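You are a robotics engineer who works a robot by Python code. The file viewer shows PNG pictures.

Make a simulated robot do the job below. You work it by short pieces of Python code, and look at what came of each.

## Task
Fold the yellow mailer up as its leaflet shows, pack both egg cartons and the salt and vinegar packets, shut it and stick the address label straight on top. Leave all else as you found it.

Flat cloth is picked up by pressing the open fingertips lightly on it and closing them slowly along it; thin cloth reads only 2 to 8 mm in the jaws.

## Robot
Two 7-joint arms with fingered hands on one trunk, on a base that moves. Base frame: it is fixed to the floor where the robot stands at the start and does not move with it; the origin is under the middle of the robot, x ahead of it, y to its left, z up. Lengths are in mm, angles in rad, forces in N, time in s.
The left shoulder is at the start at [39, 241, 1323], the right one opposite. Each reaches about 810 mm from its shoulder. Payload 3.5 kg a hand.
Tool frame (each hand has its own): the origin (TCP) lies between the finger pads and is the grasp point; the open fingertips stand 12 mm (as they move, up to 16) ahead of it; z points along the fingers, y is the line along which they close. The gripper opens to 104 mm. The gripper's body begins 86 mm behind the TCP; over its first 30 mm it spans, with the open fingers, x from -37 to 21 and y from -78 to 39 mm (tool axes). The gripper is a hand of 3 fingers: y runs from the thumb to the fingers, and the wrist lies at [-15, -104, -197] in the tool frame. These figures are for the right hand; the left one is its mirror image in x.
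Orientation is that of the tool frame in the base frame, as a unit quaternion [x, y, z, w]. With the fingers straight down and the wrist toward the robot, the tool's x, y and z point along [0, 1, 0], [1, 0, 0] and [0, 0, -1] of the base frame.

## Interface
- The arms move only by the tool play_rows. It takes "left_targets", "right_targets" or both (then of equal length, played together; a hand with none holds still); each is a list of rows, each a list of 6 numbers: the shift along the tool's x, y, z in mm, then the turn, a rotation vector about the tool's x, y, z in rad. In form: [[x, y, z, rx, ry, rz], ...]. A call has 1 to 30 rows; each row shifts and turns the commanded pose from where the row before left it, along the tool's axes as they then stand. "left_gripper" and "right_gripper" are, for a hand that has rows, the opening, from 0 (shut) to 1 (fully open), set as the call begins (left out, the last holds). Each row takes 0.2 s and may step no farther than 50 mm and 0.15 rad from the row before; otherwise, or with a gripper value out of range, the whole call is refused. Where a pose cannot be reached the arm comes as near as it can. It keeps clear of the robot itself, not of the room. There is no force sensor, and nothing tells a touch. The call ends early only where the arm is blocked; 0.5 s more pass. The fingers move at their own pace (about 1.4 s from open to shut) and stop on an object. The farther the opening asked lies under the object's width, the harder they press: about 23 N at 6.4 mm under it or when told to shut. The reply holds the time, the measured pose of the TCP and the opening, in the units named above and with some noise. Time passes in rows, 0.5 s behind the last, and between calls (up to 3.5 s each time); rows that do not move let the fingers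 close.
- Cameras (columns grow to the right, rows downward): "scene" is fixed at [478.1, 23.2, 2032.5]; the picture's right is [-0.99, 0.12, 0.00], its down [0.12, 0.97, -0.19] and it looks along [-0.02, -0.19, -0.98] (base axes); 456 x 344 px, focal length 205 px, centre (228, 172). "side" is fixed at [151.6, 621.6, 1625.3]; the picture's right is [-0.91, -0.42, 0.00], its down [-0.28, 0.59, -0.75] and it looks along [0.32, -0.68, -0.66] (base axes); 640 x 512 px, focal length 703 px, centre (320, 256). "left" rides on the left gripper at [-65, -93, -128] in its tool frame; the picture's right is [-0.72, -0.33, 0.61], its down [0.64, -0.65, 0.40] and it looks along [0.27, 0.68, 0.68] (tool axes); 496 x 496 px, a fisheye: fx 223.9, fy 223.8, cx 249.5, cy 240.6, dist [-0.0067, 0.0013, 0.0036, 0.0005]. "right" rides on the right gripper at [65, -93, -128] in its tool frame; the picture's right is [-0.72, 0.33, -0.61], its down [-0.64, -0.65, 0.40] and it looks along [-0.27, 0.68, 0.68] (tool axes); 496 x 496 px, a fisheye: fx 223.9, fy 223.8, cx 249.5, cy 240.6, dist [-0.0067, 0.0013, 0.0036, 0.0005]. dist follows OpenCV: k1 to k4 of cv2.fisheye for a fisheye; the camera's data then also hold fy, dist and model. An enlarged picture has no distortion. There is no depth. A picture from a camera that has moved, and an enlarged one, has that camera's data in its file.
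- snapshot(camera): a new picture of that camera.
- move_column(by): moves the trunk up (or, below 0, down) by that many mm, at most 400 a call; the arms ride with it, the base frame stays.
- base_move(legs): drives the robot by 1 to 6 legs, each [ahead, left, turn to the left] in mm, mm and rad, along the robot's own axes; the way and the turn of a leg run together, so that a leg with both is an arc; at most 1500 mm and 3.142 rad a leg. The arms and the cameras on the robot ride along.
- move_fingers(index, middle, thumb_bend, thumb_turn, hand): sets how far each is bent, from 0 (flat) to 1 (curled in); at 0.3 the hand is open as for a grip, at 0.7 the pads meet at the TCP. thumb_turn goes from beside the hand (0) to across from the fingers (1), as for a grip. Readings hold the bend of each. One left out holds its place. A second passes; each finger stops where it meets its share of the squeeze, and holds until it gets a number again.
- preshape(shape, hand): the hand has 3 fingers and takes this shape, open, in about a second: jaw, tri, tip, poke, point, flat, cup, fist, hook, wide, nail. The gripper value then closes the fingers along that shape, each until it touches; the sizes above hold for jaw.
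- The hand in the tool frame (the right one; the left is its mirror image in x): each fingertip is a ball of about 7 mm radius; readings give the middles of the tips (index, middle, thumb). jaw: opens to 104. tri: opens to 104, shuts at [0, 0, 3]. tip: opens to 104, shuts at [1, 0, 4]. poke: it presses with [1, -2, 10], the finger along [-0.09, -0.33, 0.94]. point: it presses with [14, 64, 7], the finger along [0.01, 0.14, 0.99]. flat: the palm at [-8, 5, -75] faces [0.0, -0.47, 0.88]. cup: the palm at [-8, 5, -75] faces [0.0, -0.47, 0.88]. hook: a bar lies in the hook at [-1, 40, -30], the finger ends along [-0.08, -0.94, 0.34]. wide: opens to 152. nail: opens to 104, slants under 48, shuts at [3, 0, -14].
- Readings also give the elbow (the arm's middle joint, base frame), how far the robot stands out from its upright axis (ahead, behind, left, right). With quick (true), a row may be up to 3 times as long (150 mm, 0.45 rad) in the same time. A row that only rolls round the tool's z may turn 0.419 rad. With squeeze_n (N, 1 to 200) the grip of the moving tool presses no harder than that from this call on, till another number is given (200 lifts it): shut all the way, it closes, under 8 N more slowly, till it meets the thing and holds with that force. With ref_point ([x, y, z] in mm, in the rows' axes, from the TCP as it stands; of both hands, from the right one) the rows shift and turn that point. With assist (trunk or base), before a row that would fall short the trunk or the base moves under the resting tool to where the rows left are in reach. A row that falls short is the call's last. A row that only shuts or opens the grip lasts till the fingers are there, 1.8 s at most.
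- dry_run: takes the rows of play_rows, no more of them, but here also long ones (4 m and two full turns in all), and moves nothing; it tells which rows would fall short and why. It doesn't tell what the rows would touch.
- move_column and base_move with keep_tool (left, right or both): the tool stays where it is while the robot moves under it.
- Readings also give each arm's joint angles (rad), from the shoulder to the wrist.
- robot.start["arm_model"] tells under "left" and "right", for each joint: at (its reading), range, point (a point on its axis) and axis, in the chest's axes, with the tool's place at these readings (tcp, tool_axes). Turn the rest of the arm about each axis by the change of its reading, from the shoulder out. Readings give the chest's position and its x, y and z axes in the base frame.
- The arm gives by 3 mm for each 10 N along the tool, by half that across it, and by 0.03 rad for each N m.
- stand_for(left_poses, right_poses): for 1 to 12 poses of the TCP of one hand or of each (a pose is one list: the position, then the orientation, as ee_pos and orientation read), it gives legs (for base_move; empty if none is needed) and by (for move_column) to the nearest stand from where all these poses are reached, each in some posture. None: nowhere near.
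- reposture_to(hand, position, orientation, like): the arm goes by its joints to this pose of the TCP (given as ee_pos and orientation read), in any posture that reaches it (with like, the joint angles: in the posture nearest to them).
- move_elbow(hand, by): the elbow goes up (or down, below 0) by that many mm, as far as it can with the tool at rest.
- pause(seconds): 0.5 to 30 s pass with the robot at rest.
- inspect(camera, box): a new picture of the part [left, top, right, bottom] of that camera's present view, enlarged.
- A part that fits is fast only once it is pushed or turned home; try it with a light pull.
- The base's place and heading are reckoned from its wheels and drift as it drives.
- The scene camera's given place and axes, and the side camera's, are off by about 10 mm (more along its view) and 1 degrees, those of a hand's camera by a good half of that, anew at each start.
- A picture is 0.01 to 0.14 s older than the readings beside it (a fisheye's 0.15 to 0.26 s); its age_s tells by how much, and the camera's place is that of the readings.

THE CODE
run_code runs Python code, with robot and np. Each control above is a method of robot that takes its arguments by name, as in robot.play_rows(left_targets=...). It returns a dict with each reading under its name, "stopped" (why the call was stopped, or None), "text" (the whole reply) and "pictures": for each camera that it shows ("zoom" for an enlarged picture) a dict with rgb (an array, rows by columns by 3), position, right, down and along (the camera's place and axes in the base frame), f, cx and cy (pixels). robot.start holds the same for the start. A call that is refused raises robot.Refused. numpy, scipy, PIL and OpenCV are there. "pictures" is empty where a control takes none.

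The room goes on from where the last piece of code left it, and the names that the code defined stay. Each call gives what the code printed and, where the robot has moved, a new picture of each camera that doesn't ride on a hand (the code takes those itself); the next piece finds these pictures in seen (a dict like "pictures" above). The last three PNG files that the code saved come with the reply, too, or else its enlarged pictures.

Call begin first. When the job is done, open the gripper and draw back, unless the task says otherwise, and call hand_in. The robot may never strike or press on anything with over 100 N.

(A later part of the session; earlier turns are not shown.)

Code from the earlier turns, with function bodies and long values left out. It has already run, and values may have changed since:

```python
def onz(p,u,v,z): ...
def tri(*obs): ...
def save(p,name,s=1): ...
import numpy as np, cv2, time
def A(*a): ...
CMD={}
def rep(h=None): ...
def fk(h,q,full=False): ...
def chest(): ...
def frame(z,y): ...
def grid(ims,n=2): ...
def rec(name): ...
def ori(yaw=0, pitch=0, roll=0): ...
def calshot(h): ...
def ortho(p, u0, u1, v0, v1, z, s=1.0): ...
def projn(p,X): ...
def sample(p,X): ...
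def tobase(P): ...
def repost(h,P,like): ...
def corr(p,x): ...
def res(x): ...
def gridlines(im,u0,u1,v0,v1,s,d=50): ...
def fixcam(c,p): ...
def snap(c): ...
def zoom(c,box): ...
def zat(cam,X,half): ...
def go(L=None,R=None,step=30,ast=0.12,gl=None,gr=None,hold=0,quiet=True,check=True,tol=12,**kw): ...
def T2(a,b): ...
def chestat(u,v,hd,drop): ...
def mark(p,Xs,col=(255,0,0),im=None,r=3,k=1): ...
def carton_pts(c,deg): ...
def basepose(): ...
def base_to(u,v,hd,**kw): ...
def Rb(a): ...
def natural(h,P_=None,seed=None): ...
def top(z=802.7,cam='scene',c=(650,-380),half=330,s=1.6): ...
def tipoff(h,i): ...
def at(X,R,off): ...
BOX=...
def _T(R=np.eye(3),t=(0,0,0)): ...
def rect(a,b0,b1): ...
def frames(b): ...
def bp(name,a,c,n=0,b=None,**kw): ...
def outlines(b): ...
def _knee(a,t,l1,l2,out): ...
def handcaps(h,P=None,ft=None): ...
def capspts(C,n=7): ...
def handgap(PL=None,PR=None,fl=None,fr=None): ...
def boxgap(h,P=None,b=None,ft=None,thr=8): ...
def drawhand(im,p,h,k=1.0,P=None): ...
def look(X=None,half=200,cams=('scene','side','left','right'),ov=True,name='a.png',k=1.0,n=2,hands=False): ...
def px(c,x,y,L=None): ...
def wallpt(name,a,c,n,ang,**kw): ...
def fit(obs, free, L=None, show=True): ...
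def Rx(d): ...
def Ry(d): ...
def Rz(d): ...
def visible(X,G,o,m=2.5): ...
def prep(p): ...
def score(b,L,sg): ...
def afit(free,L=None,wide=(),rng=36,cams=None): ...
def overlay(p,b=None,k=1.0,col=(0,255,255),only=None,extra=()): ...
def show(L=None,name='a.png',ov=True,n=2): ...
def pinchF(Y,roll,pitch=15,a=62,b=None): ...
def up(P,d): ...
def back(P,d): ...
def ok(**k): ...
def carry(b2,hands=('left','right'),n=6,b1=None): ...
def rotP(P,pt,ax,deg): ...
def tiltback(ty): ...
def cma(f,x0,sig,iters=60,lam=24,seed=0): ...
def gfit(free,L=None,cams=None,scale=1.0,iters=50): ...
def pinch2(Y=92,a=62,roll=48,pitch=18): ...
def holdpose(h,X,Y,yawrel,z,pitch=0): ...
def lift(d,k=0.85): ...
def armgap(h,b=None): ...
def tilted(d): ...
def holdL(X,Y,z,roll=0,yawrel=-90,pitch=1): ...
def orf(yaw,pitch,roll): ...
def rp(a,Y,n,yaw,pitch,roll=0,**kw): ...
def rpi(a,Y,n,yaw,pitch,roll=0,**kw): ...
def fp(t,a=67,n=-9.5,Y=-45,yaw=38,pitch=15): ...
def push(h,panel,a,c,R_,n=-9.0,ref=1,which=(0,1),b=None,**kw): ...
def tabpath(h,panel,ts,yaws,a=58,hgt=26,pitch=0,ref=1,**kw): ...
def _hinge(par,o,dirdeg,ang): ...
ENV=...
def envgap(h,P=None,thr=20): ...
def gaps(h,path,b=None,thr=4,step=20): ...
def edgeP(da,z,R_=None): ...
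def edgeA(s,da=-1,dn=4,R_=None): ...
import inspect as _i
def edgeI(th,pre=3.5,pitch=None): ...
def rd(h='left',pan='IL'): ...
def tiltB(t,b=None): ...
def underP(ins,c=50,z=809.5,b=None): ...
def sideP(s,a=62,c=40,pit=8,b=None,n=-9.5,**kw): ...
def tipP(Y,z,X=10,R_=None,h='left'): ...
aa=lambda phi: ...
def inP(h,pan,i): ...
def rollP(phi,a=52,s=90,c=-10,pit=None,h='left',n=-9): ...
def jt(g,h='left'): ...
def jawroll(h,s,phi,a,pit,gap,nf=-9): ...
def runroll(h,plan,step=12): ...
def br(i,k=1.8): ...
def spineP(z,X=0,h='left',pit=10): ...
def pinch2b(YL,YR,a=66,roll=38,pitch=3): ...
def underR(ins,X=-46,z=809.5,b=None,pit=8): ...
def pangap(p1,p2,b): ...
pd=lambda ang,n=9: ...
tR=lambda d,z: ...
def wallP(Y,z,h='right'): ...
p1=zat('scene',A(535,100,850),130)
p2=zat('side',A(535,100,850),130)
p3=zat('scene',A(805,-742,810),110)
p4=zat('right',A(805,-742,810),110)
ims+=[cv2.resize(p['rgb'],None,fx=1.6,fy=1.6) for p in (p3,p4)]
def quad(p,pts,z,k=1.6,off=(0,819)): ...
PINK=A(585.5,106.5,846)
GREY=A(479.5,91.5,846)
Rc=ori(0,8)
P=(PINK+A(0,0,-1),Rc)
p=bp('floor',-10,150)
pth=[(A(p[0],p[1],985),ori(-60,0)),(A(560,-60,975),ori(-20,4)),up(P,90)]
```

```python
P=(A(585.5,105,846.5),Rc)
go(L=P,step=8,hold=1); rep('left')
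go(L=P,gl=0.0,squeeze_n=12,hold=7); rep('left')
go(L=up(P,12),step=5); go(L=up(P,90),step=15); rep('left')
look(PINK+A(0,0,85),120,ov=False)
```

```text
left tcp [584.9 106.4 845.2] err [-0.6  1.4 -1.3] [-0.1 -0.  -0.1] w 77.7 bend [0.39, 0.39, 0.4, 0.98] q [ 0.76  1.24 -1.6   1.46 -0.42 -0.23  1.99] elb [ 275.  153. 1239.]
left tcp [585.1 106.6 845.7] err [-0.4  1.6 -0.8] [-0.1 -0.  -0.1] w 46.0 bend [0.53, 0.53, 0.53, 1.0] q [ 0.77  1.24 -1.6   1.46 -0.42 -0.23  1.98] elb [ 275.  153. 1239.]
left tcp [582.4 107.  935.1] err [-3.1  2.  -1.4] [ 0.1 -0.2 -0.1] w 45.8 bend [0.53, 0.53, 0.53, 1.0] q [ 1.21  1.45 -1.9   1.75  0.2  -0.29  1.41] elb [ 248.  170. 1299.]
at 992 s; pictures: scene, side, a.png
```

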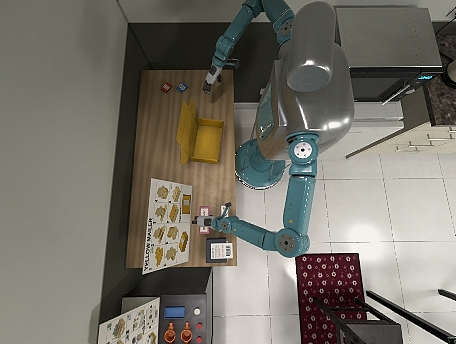

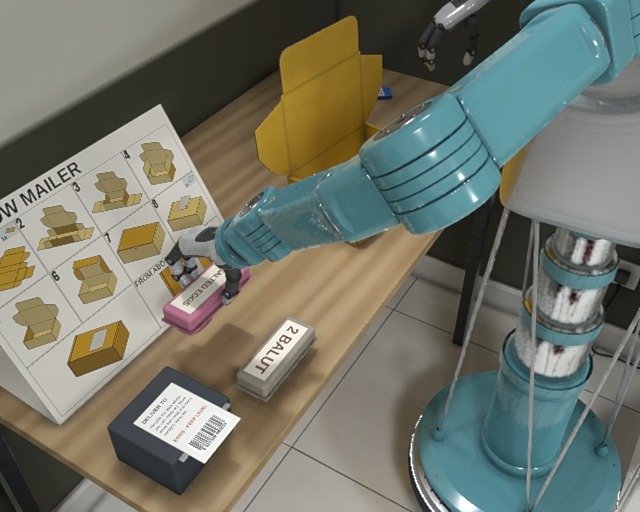

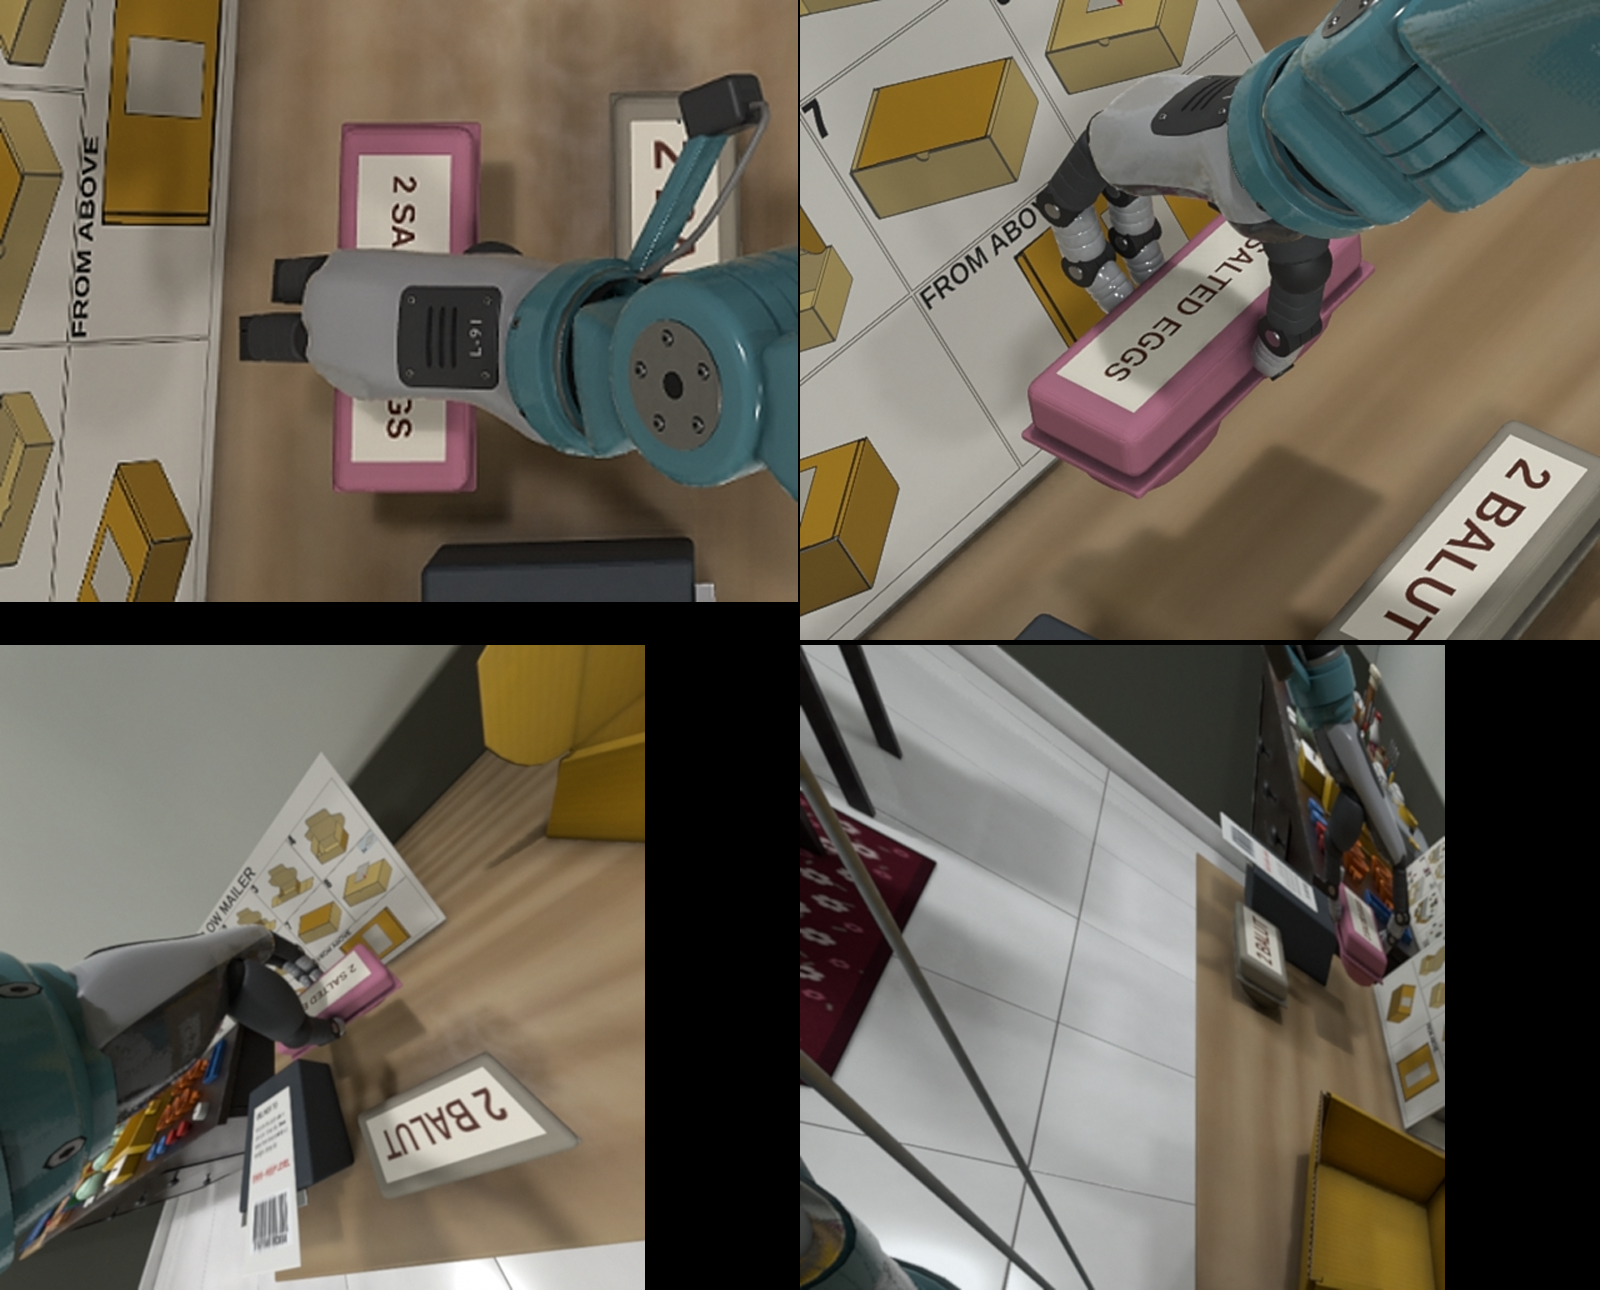

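```python
def inbox(X,Y,z,pit=8,yaw=0,roll=0): p=bp('floor',X,Y); return (A(p[0],p[1],z),ori(BOX['yaw']+yaw,pit,roll))
pth=[(A(575,60,958),ori(0,8)),inbox(0,170,958),inbox(5,-1,955),inbox(12,-1,900),inbox(15,-1,862)]
print(gaps('left',pth),ok(L=pth),handgap(pth[2],CMD['right']))
go(L=pth,step=22); rep('left')
look(None,130,ov=False)
```

```text
{} ok (159, 'cam', 'index1')
left tcp [ 594.1 -353.4  860.7] err [-2.6 -0.  -1.3] [-0.1  0.2 -0.1] w 45.3 bend [0.53, 0.52, 0.53, 1.0] q [ 1.02  0.27 -1.87  1.61  0.08 -1.2   1.73] elb [ 440.  -68. 1162.]
at 998 s; pictures: scene, side, a.png
```

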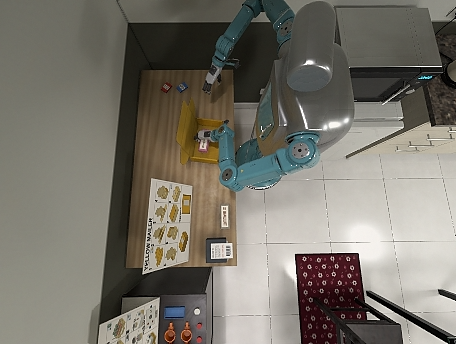

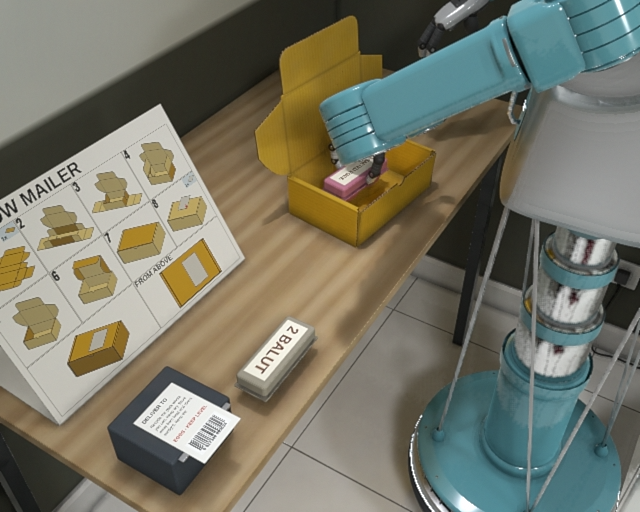

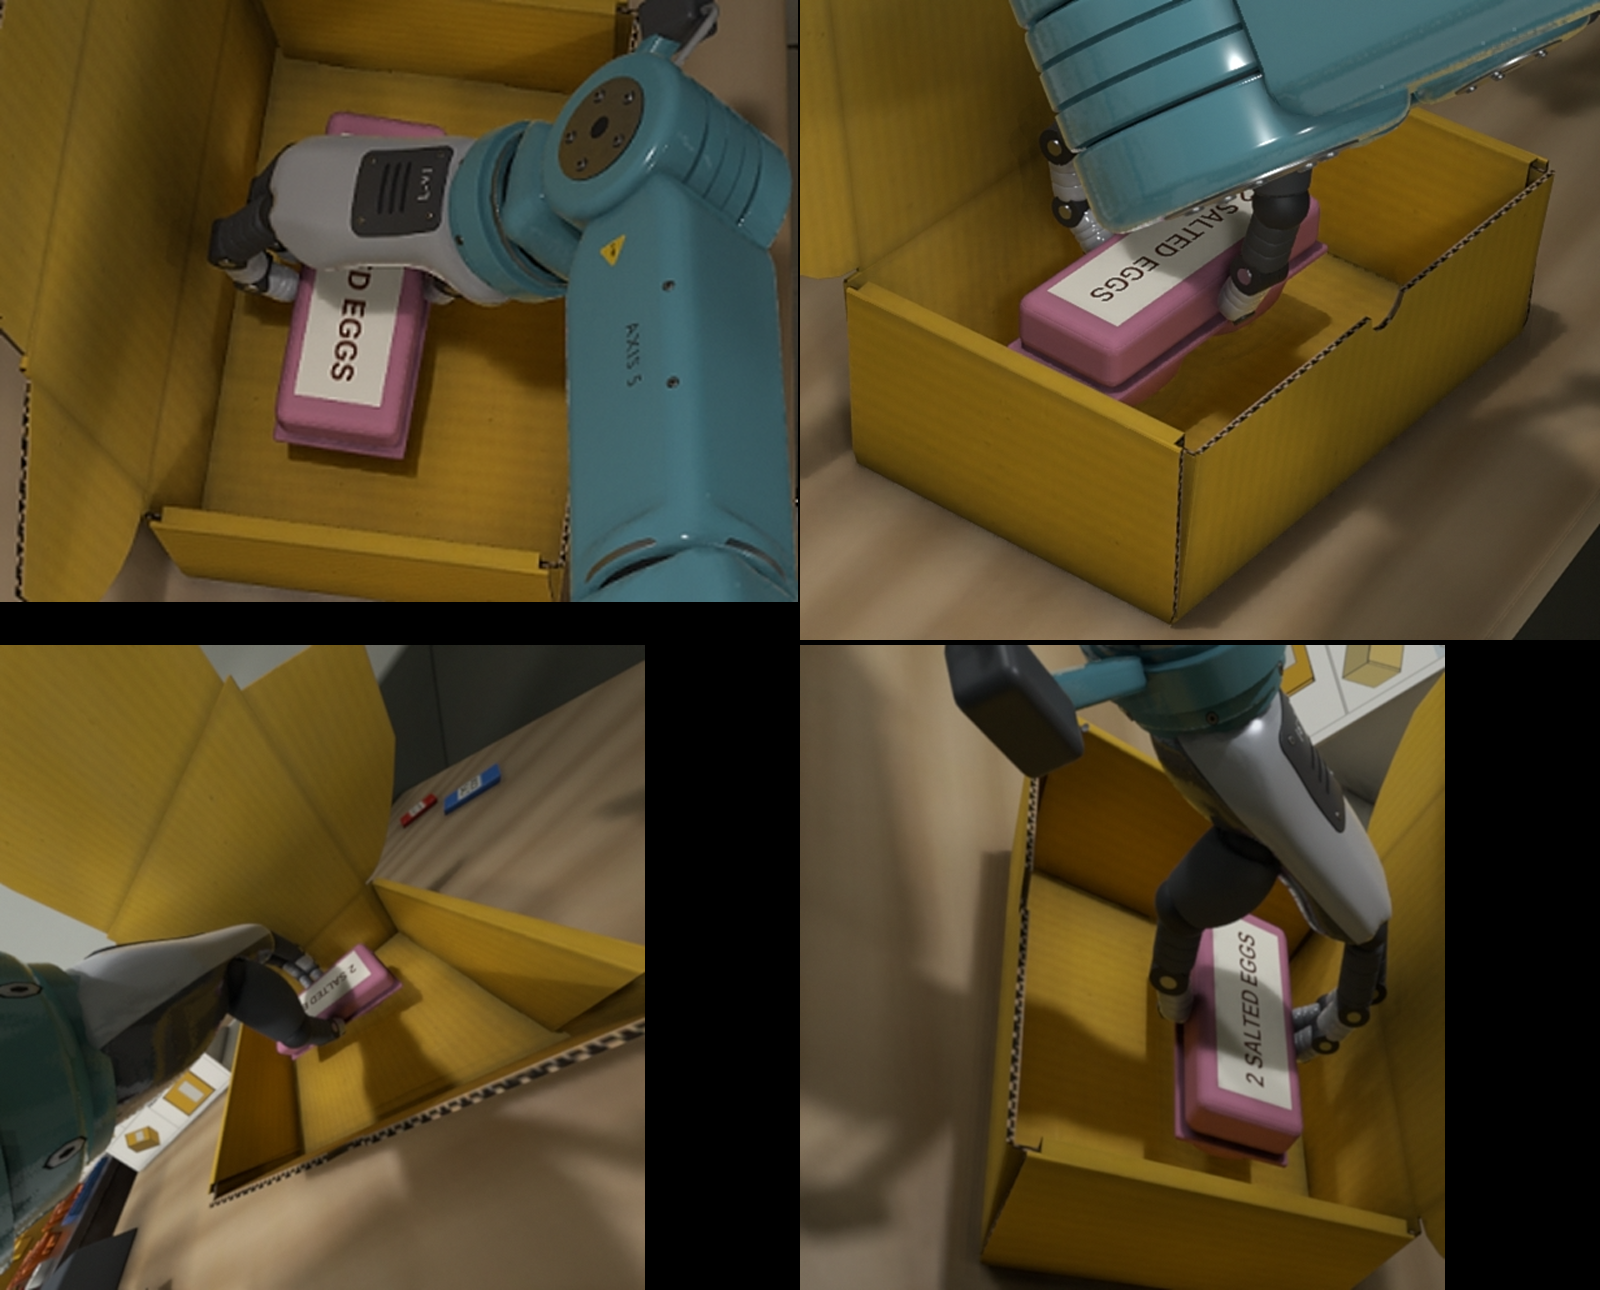

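```python
go(L=inbox(17,-1,852),step=4); go(L=inbox(17,-1,848.5),step=2,hold=1); rep('left')
go(L=CMD['left'],gl=0.56,hold=4); rep('left')
go(L=[inbox(14,-1,875),inbox(0,-1,915)],step=10)
go(L=CMD['left'],gl=0.0,hold=6,squeeze_n=8)
L_=look(None,130,ov=False)
for pit in (0,10,20):
    print(pit,[boxgap('left',inbox(X,0,843,pit),thr=6) for X in (-30,-20,5)])
```

```text
left tcp [ 597.9 -353.2  848.5] err [-0.7  0.4  0. ] [-0.1 -0.  -0.1] w 45.6 bend [0.53, 0.53, 0.53, 1.0] q [ 1.01  0.25 -1.88  1.55  0.07 -1.16  1.75] elb [ 436.  -71. 1154.]
left tcp [ 597.8 -353.1  848.9] err [-0.8  0.5  0.4] [-0.1 -0.  -0.1] w 57.6 bend [0.48, 0.48, 0.48, 1.0] q [ 1.01  0.26 -1.88  1.55  0.07 -1.16  1.75] elb [ 436.  -71. 1154.]
0 [[('F', 'thenar', 5)], [], []]
10 [[('F', 'thenar', -2)], [], []]
20 [[('F', 'thenar', -11)], [('F', 'thenar', -2)], []]
at 1008 s; pictures: scene, side, a.png
```

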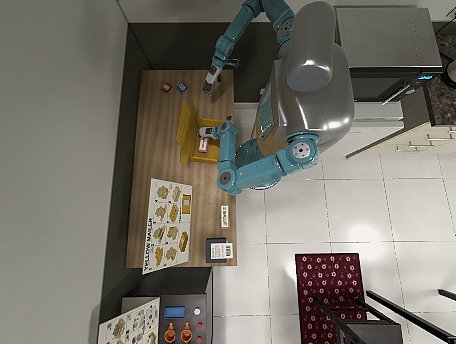

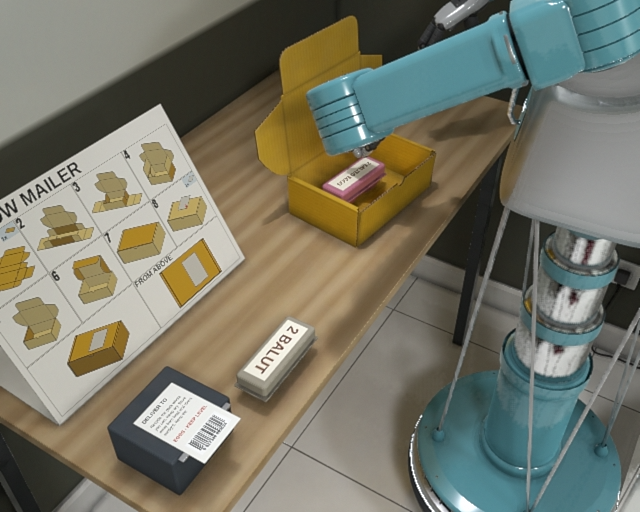

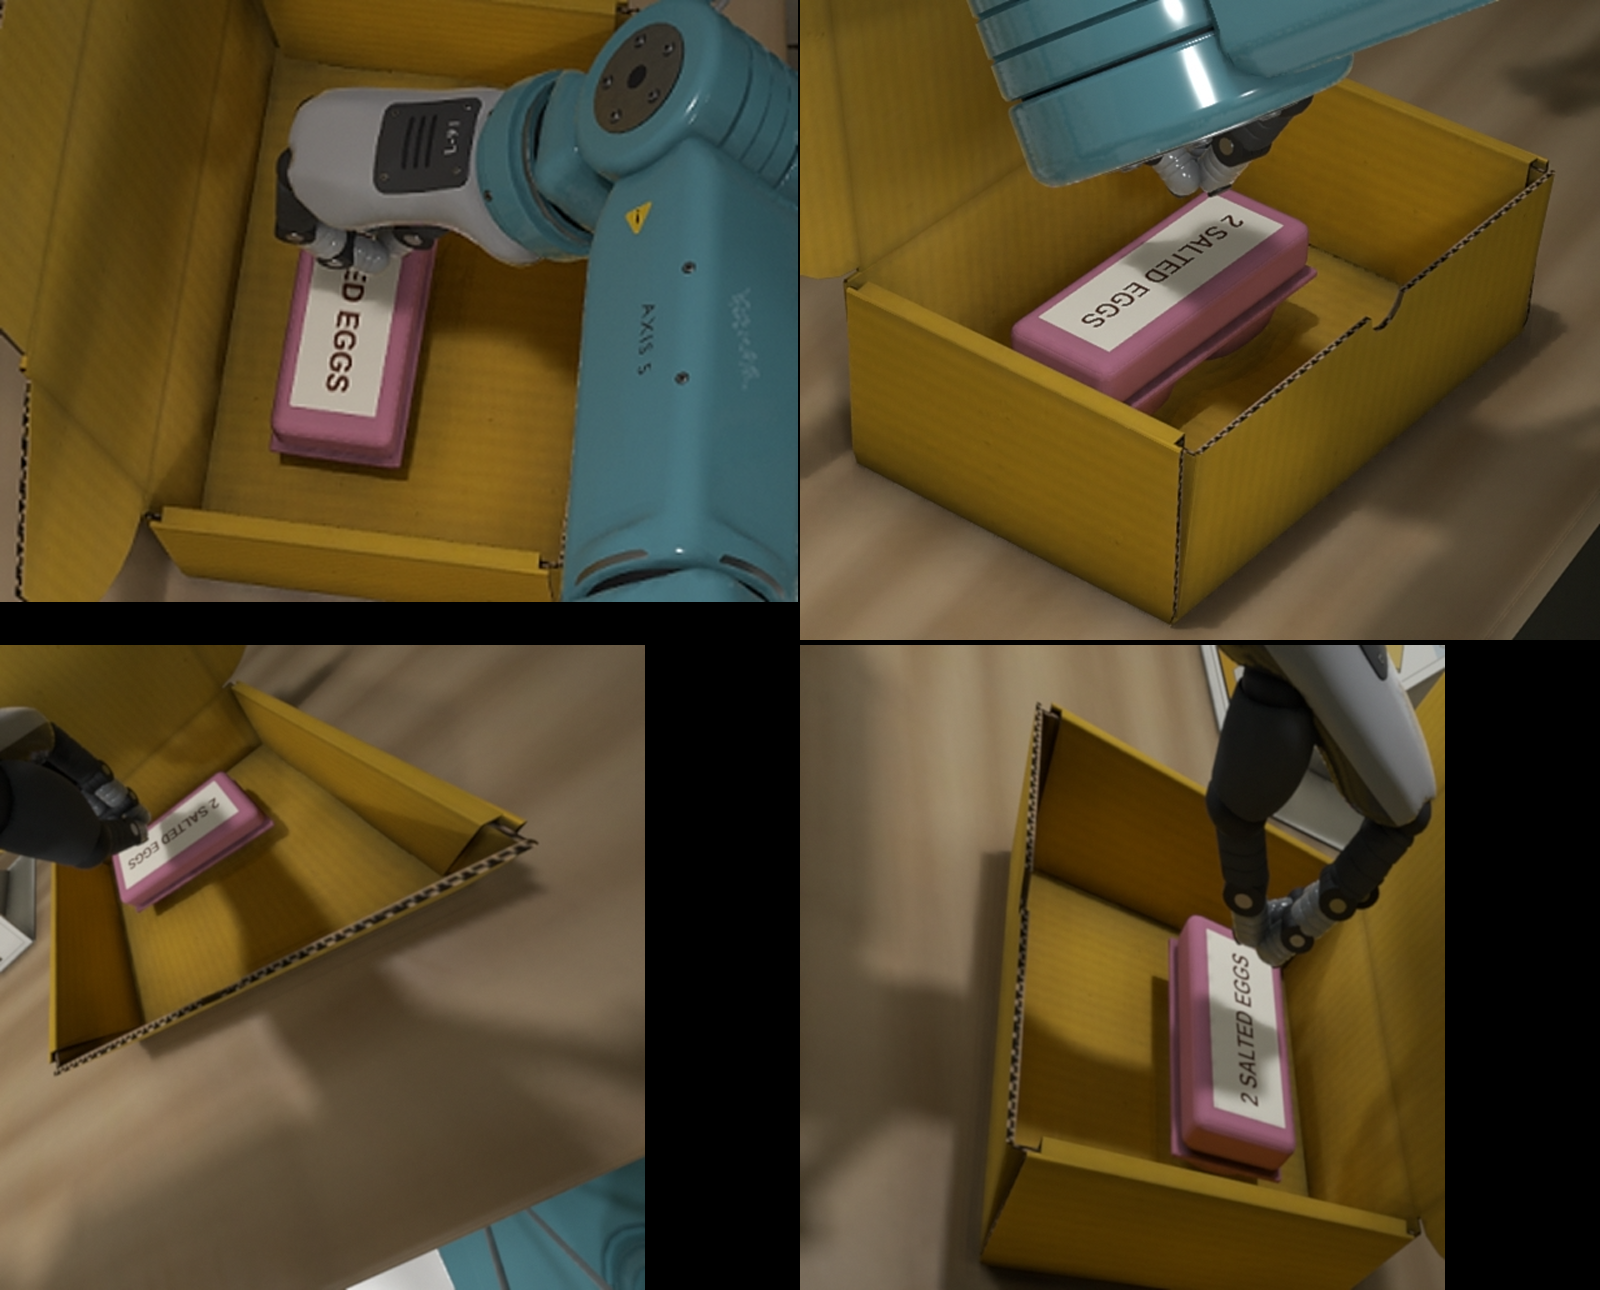

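```python
pth=[inbox(-30,-6,900,3),inbox(-33,-6,851,3)]
print(gaps('left',pth,thr=8))
go(L=pth,step=10)
go(L=inbox(-15,-6,851,3),step=2.5); rep('left')
ims=[zat('right',bp('floor',20,0,40),110)['rgb'],zat('scene',bp('floor',20,0,40),130)['rgb'],zat('side',bp('floor',20,0,40),110)['rgb']]
save(grid(ims,2),'a.png',1.3)
```

```text
{('F', 'thenar'): 2}
left tcp [ 565.  -353.8  851.5] err [-1.2  0.4  0.5] [-0.3 -0.1 -0.2] w 0.1 bend [0.7, 0.72, 0.7, 1.0] q [ 1.01  0.28 -1.87  1.66  0.15 -1.22  1.72] elb [ 437.  -64. 1156.]
at 1012 s; pictures: scene, side, a.png
```

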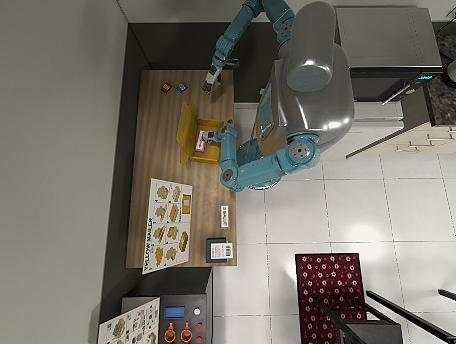

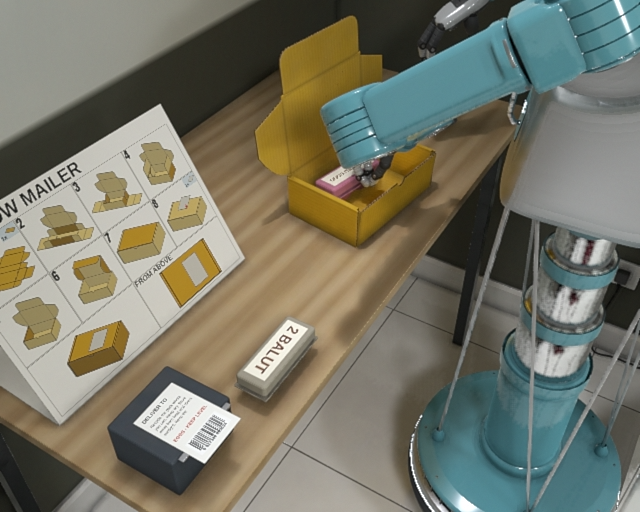

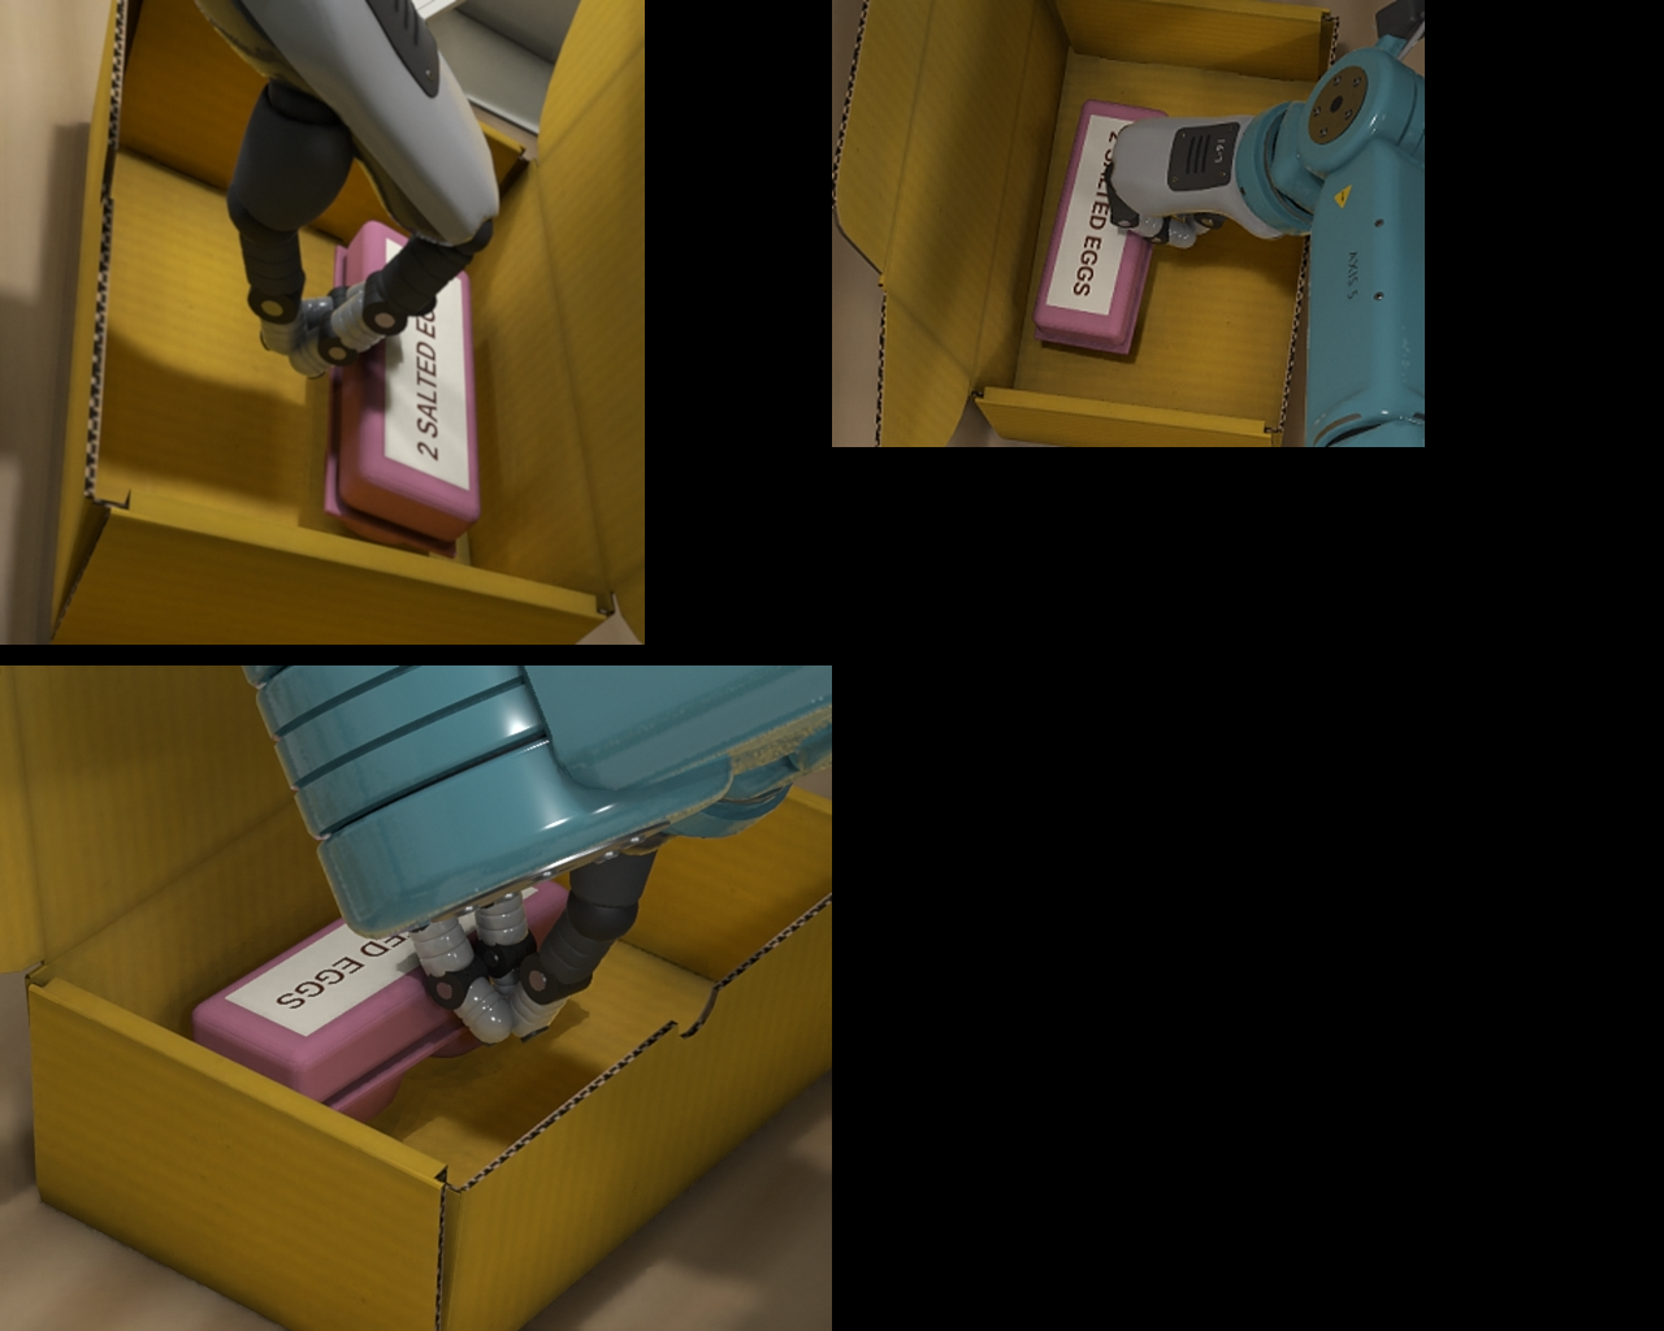

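```python
def toB(X): return (np.linalg.inv(frames(BOX)['floor'])@np.r_[X,1])[:3]
ps=zat('scene',bp('floor',20,0,40),130)
print([toB(onz(ps,(x-832)/1.3,y/1.3,856.7)).round(1) for x,y in ((1092,118),(1048,308),(1105,314))])
c=toB(onz(ps,(1076.5-832)/1.3,311/1.3,856.7))[0]; d=47-c; print(c,d)
go(L=inbox(-15+d,-6,851,3),step=2.5)
go(L=[inbox(-15+d-8,-6,856,3),inbox(-10,-6,900,3),inbox(-5,10,960,0)],step=12)
go(L=inbox(-5,175,960,0),step=25,gl=0.72,squeeze_n=200)
L_=look(None,140,ov=False)
```

```text
[array([ 48.3, -56.6,  54.9]), array([55.5, 58.3, 54.9]), array([23.4, 57.7, 54.9])]
39.44261963633983 7.557380363660172
at 1018 s; pictures: scene, side, a.png
```

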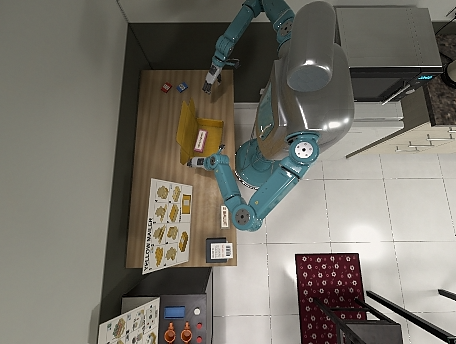

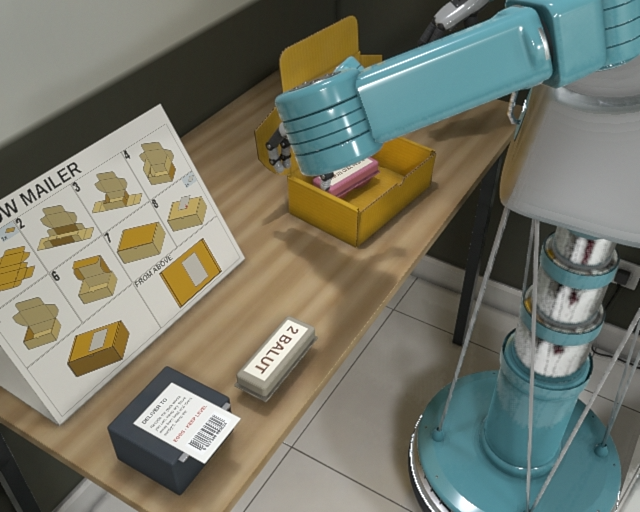

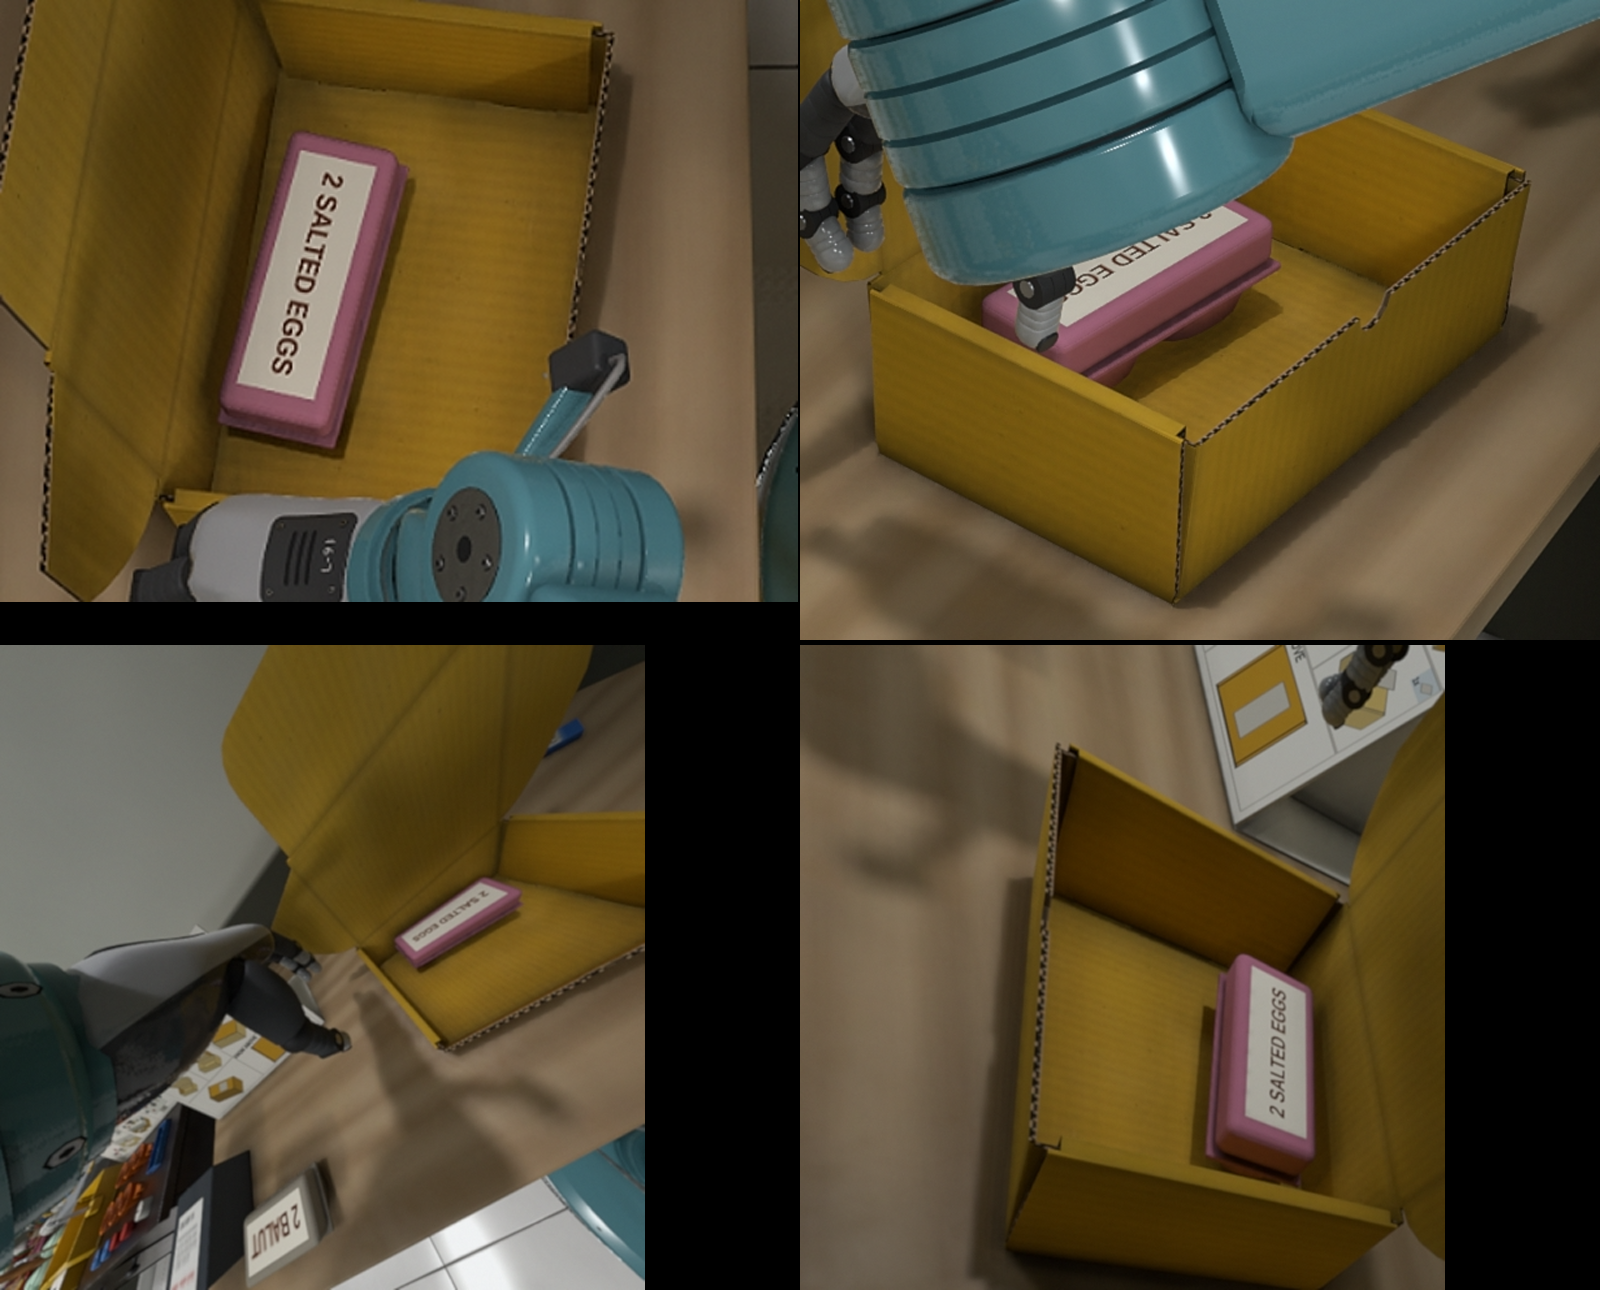

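```python
ps=L_['scene']; C=np.array([toB(onz(ps,x/1.75,y/1.75,856.7)) for x,y in ((303,150),(377,165),(313,400),(237,383))]); print(C.round(1))
xr=C[:2,0].mean(); xl=C[2:,0].mean(); print(xr,xl)
go(L=inbox(-15,10,960,0),step=25,gl=0.0,squeeze_n=8,hold=3)
x0=(xr+xl)/2+(xr-xl)/2*(35/57)   # carton's middle line at Y=-35
X0=-15+(x0-36)                      # TCP that just touches there
print(x0,X0)
go(L=[inbox(X0-8,-41,900,3),inbox(X0-8,-41,851,3)],step=12)
go(L=inbox(X0+(48-x0),-41,851,3),step=2.5)
go(L=[inbox(X0,-41,858,3),inbox(-10,-30,900,3),inbox(-5,10,960,0)],step=12)
go(L=inbox(-15,185,960,0),step=25,gl=0.72,squeeze_n=200)
L_=look(None,140,ov=False)
```

```text
[[ 51.3 -59.9  54.9]
 [ 16.4 -57.   54.9]
 [ 28.4  58.4  54.9]
 [ 63.7  54.9  54.9]]
33.83078576162825 46.05873978338764
36.190566362318656 -14.809433637681344
at 1031 s; pictures: scene, side, a.png
```

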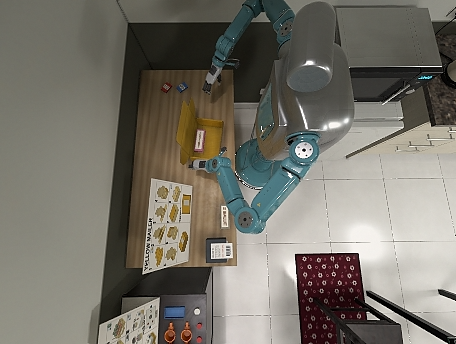

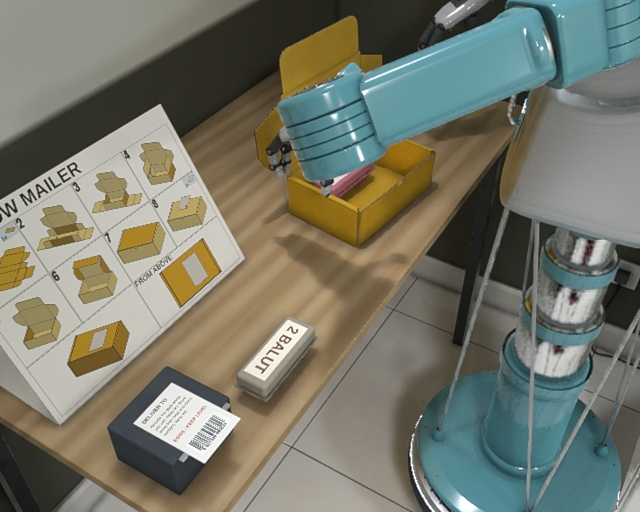

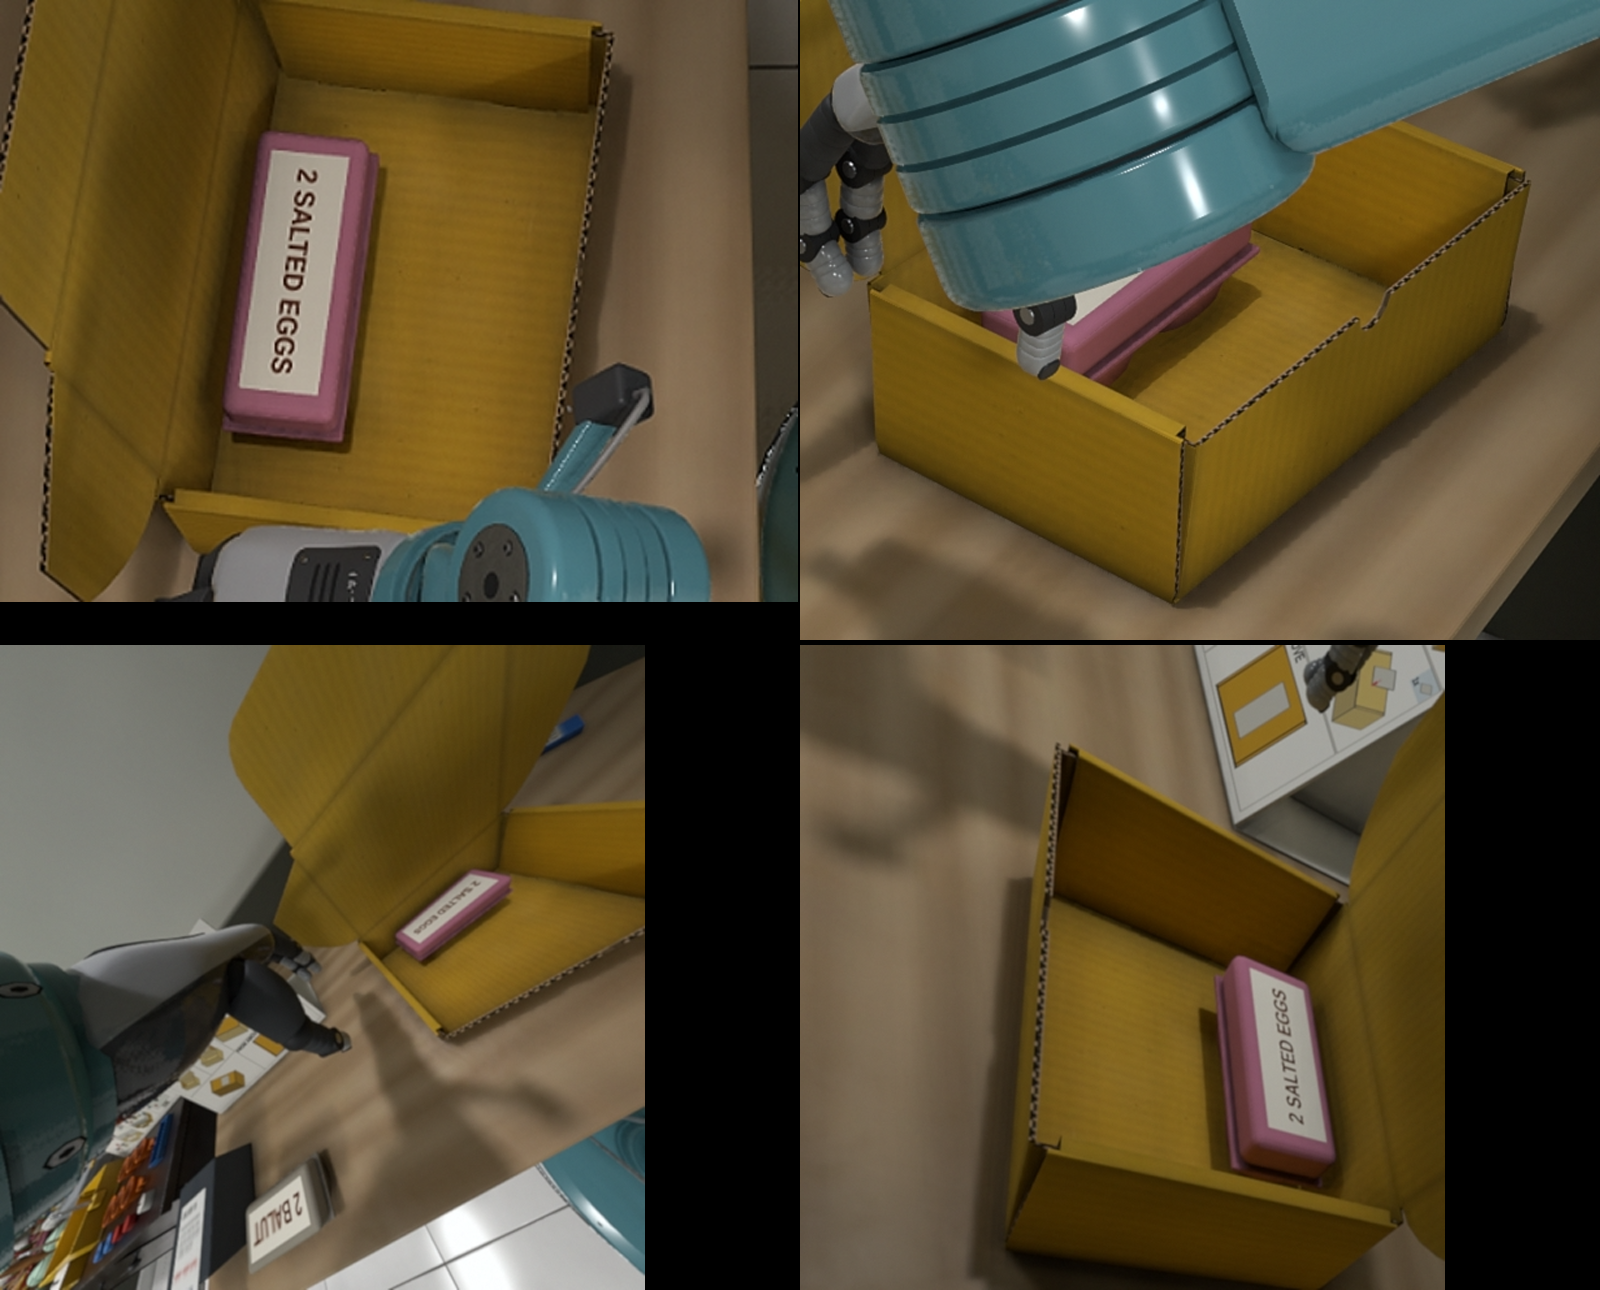

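```python
ps=L_['scene']; C=np.array([toB(onz(ps,x/1.75,y/1.75,856.7)) for x,y in ((271,150),(348,156),(319,395),(238,388))]); print(C.round(1))
PX=C[:,0].mean()
def cartongap(h,P,ft,X,Y=0):
    pts,r,nm=capspts(handcaps(h,P,ft),9); Q=np.array([toB(p) for p in pts]); lo=A(X-21,Y-66,0); hi=A(X+21,Y+66,52)
    D=np.linalg.norm(np.maximum(np.maximum(lo-Q,Q-hi),0),axis=1)-r-3; return round(float(D.min()),1)
for X in (-20,-23,-26,-29):
    P=inbox(X,0,850,-6); print(X,[(cartongap('left',P,jt(g),PX),boxgap('left',P,BOX,jt(g),thr=9)) for g in (0.45,0.52)])
Rc=ori(0,-6); P=(A(479.5,90.5,847),Rc)
pth=[(A(520,0,965),ori(-3,-3)),up(P,90),up(P,25)]
ENV.pop('pink'); print(gaps('left',pth),ok(L=pth+[P]))
go(L=pth,step=25); go(L=P,step=8,hold=1); rep('left')
go(L=P,gl=0.0,squeeze_n=12,hold=7); rep('left')
go(L=up(P,12),step=5); go(L=up(P,60),step=15)
look(GREY+A(0,0,50),120,cams=('scene','side'),ov=False)
```

```text
[[ 65.9 -58.   54.9]
 [ 30.3 -59.7  54.9]
 [ 26.1  55.8  54.9]
 [ 62.9  57.2  54.9]]
-20 [(-5.4, []), (-6.7, [])]
-23 [(-3.0, []), (-5.2, [('F', 'thenar', 9)])]
-26 [(-0.4, [('F', 'thenar', 7)]), (-2.8, [('F', 'thumb', 6)])]
-29 [(1.8, [('F', 'thumb', 5)]), (-0.1, [('F', 'thumb', 3)])]
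{('balut', 'index2'): 9} ok
left tcp [480.1  91.  845. ] err [ 0.6  0.5 -2. ] [-0.3 -0.   0.1] w 77.1 bend [0.41, 0.41, 0.41, 0.99] q [ 0.96  1.4  -1.9   1.75  0.14 -0.32  1.49] elb [ 247.  170. 1283.]
left tcp [480.4  90.8 844.6] err [ 0.9  0.3 -2.4] [-0.3 -0.   0.1] w 46.0 bend [0.54, 0.54, 0.53, 1.0] q [ 0.96  1.4  -1.9   1.75  0.14 -0.32  1.49] elb [ 247.  170. 1283.]
at 1041 s; pictures: scene, side, a.png
```

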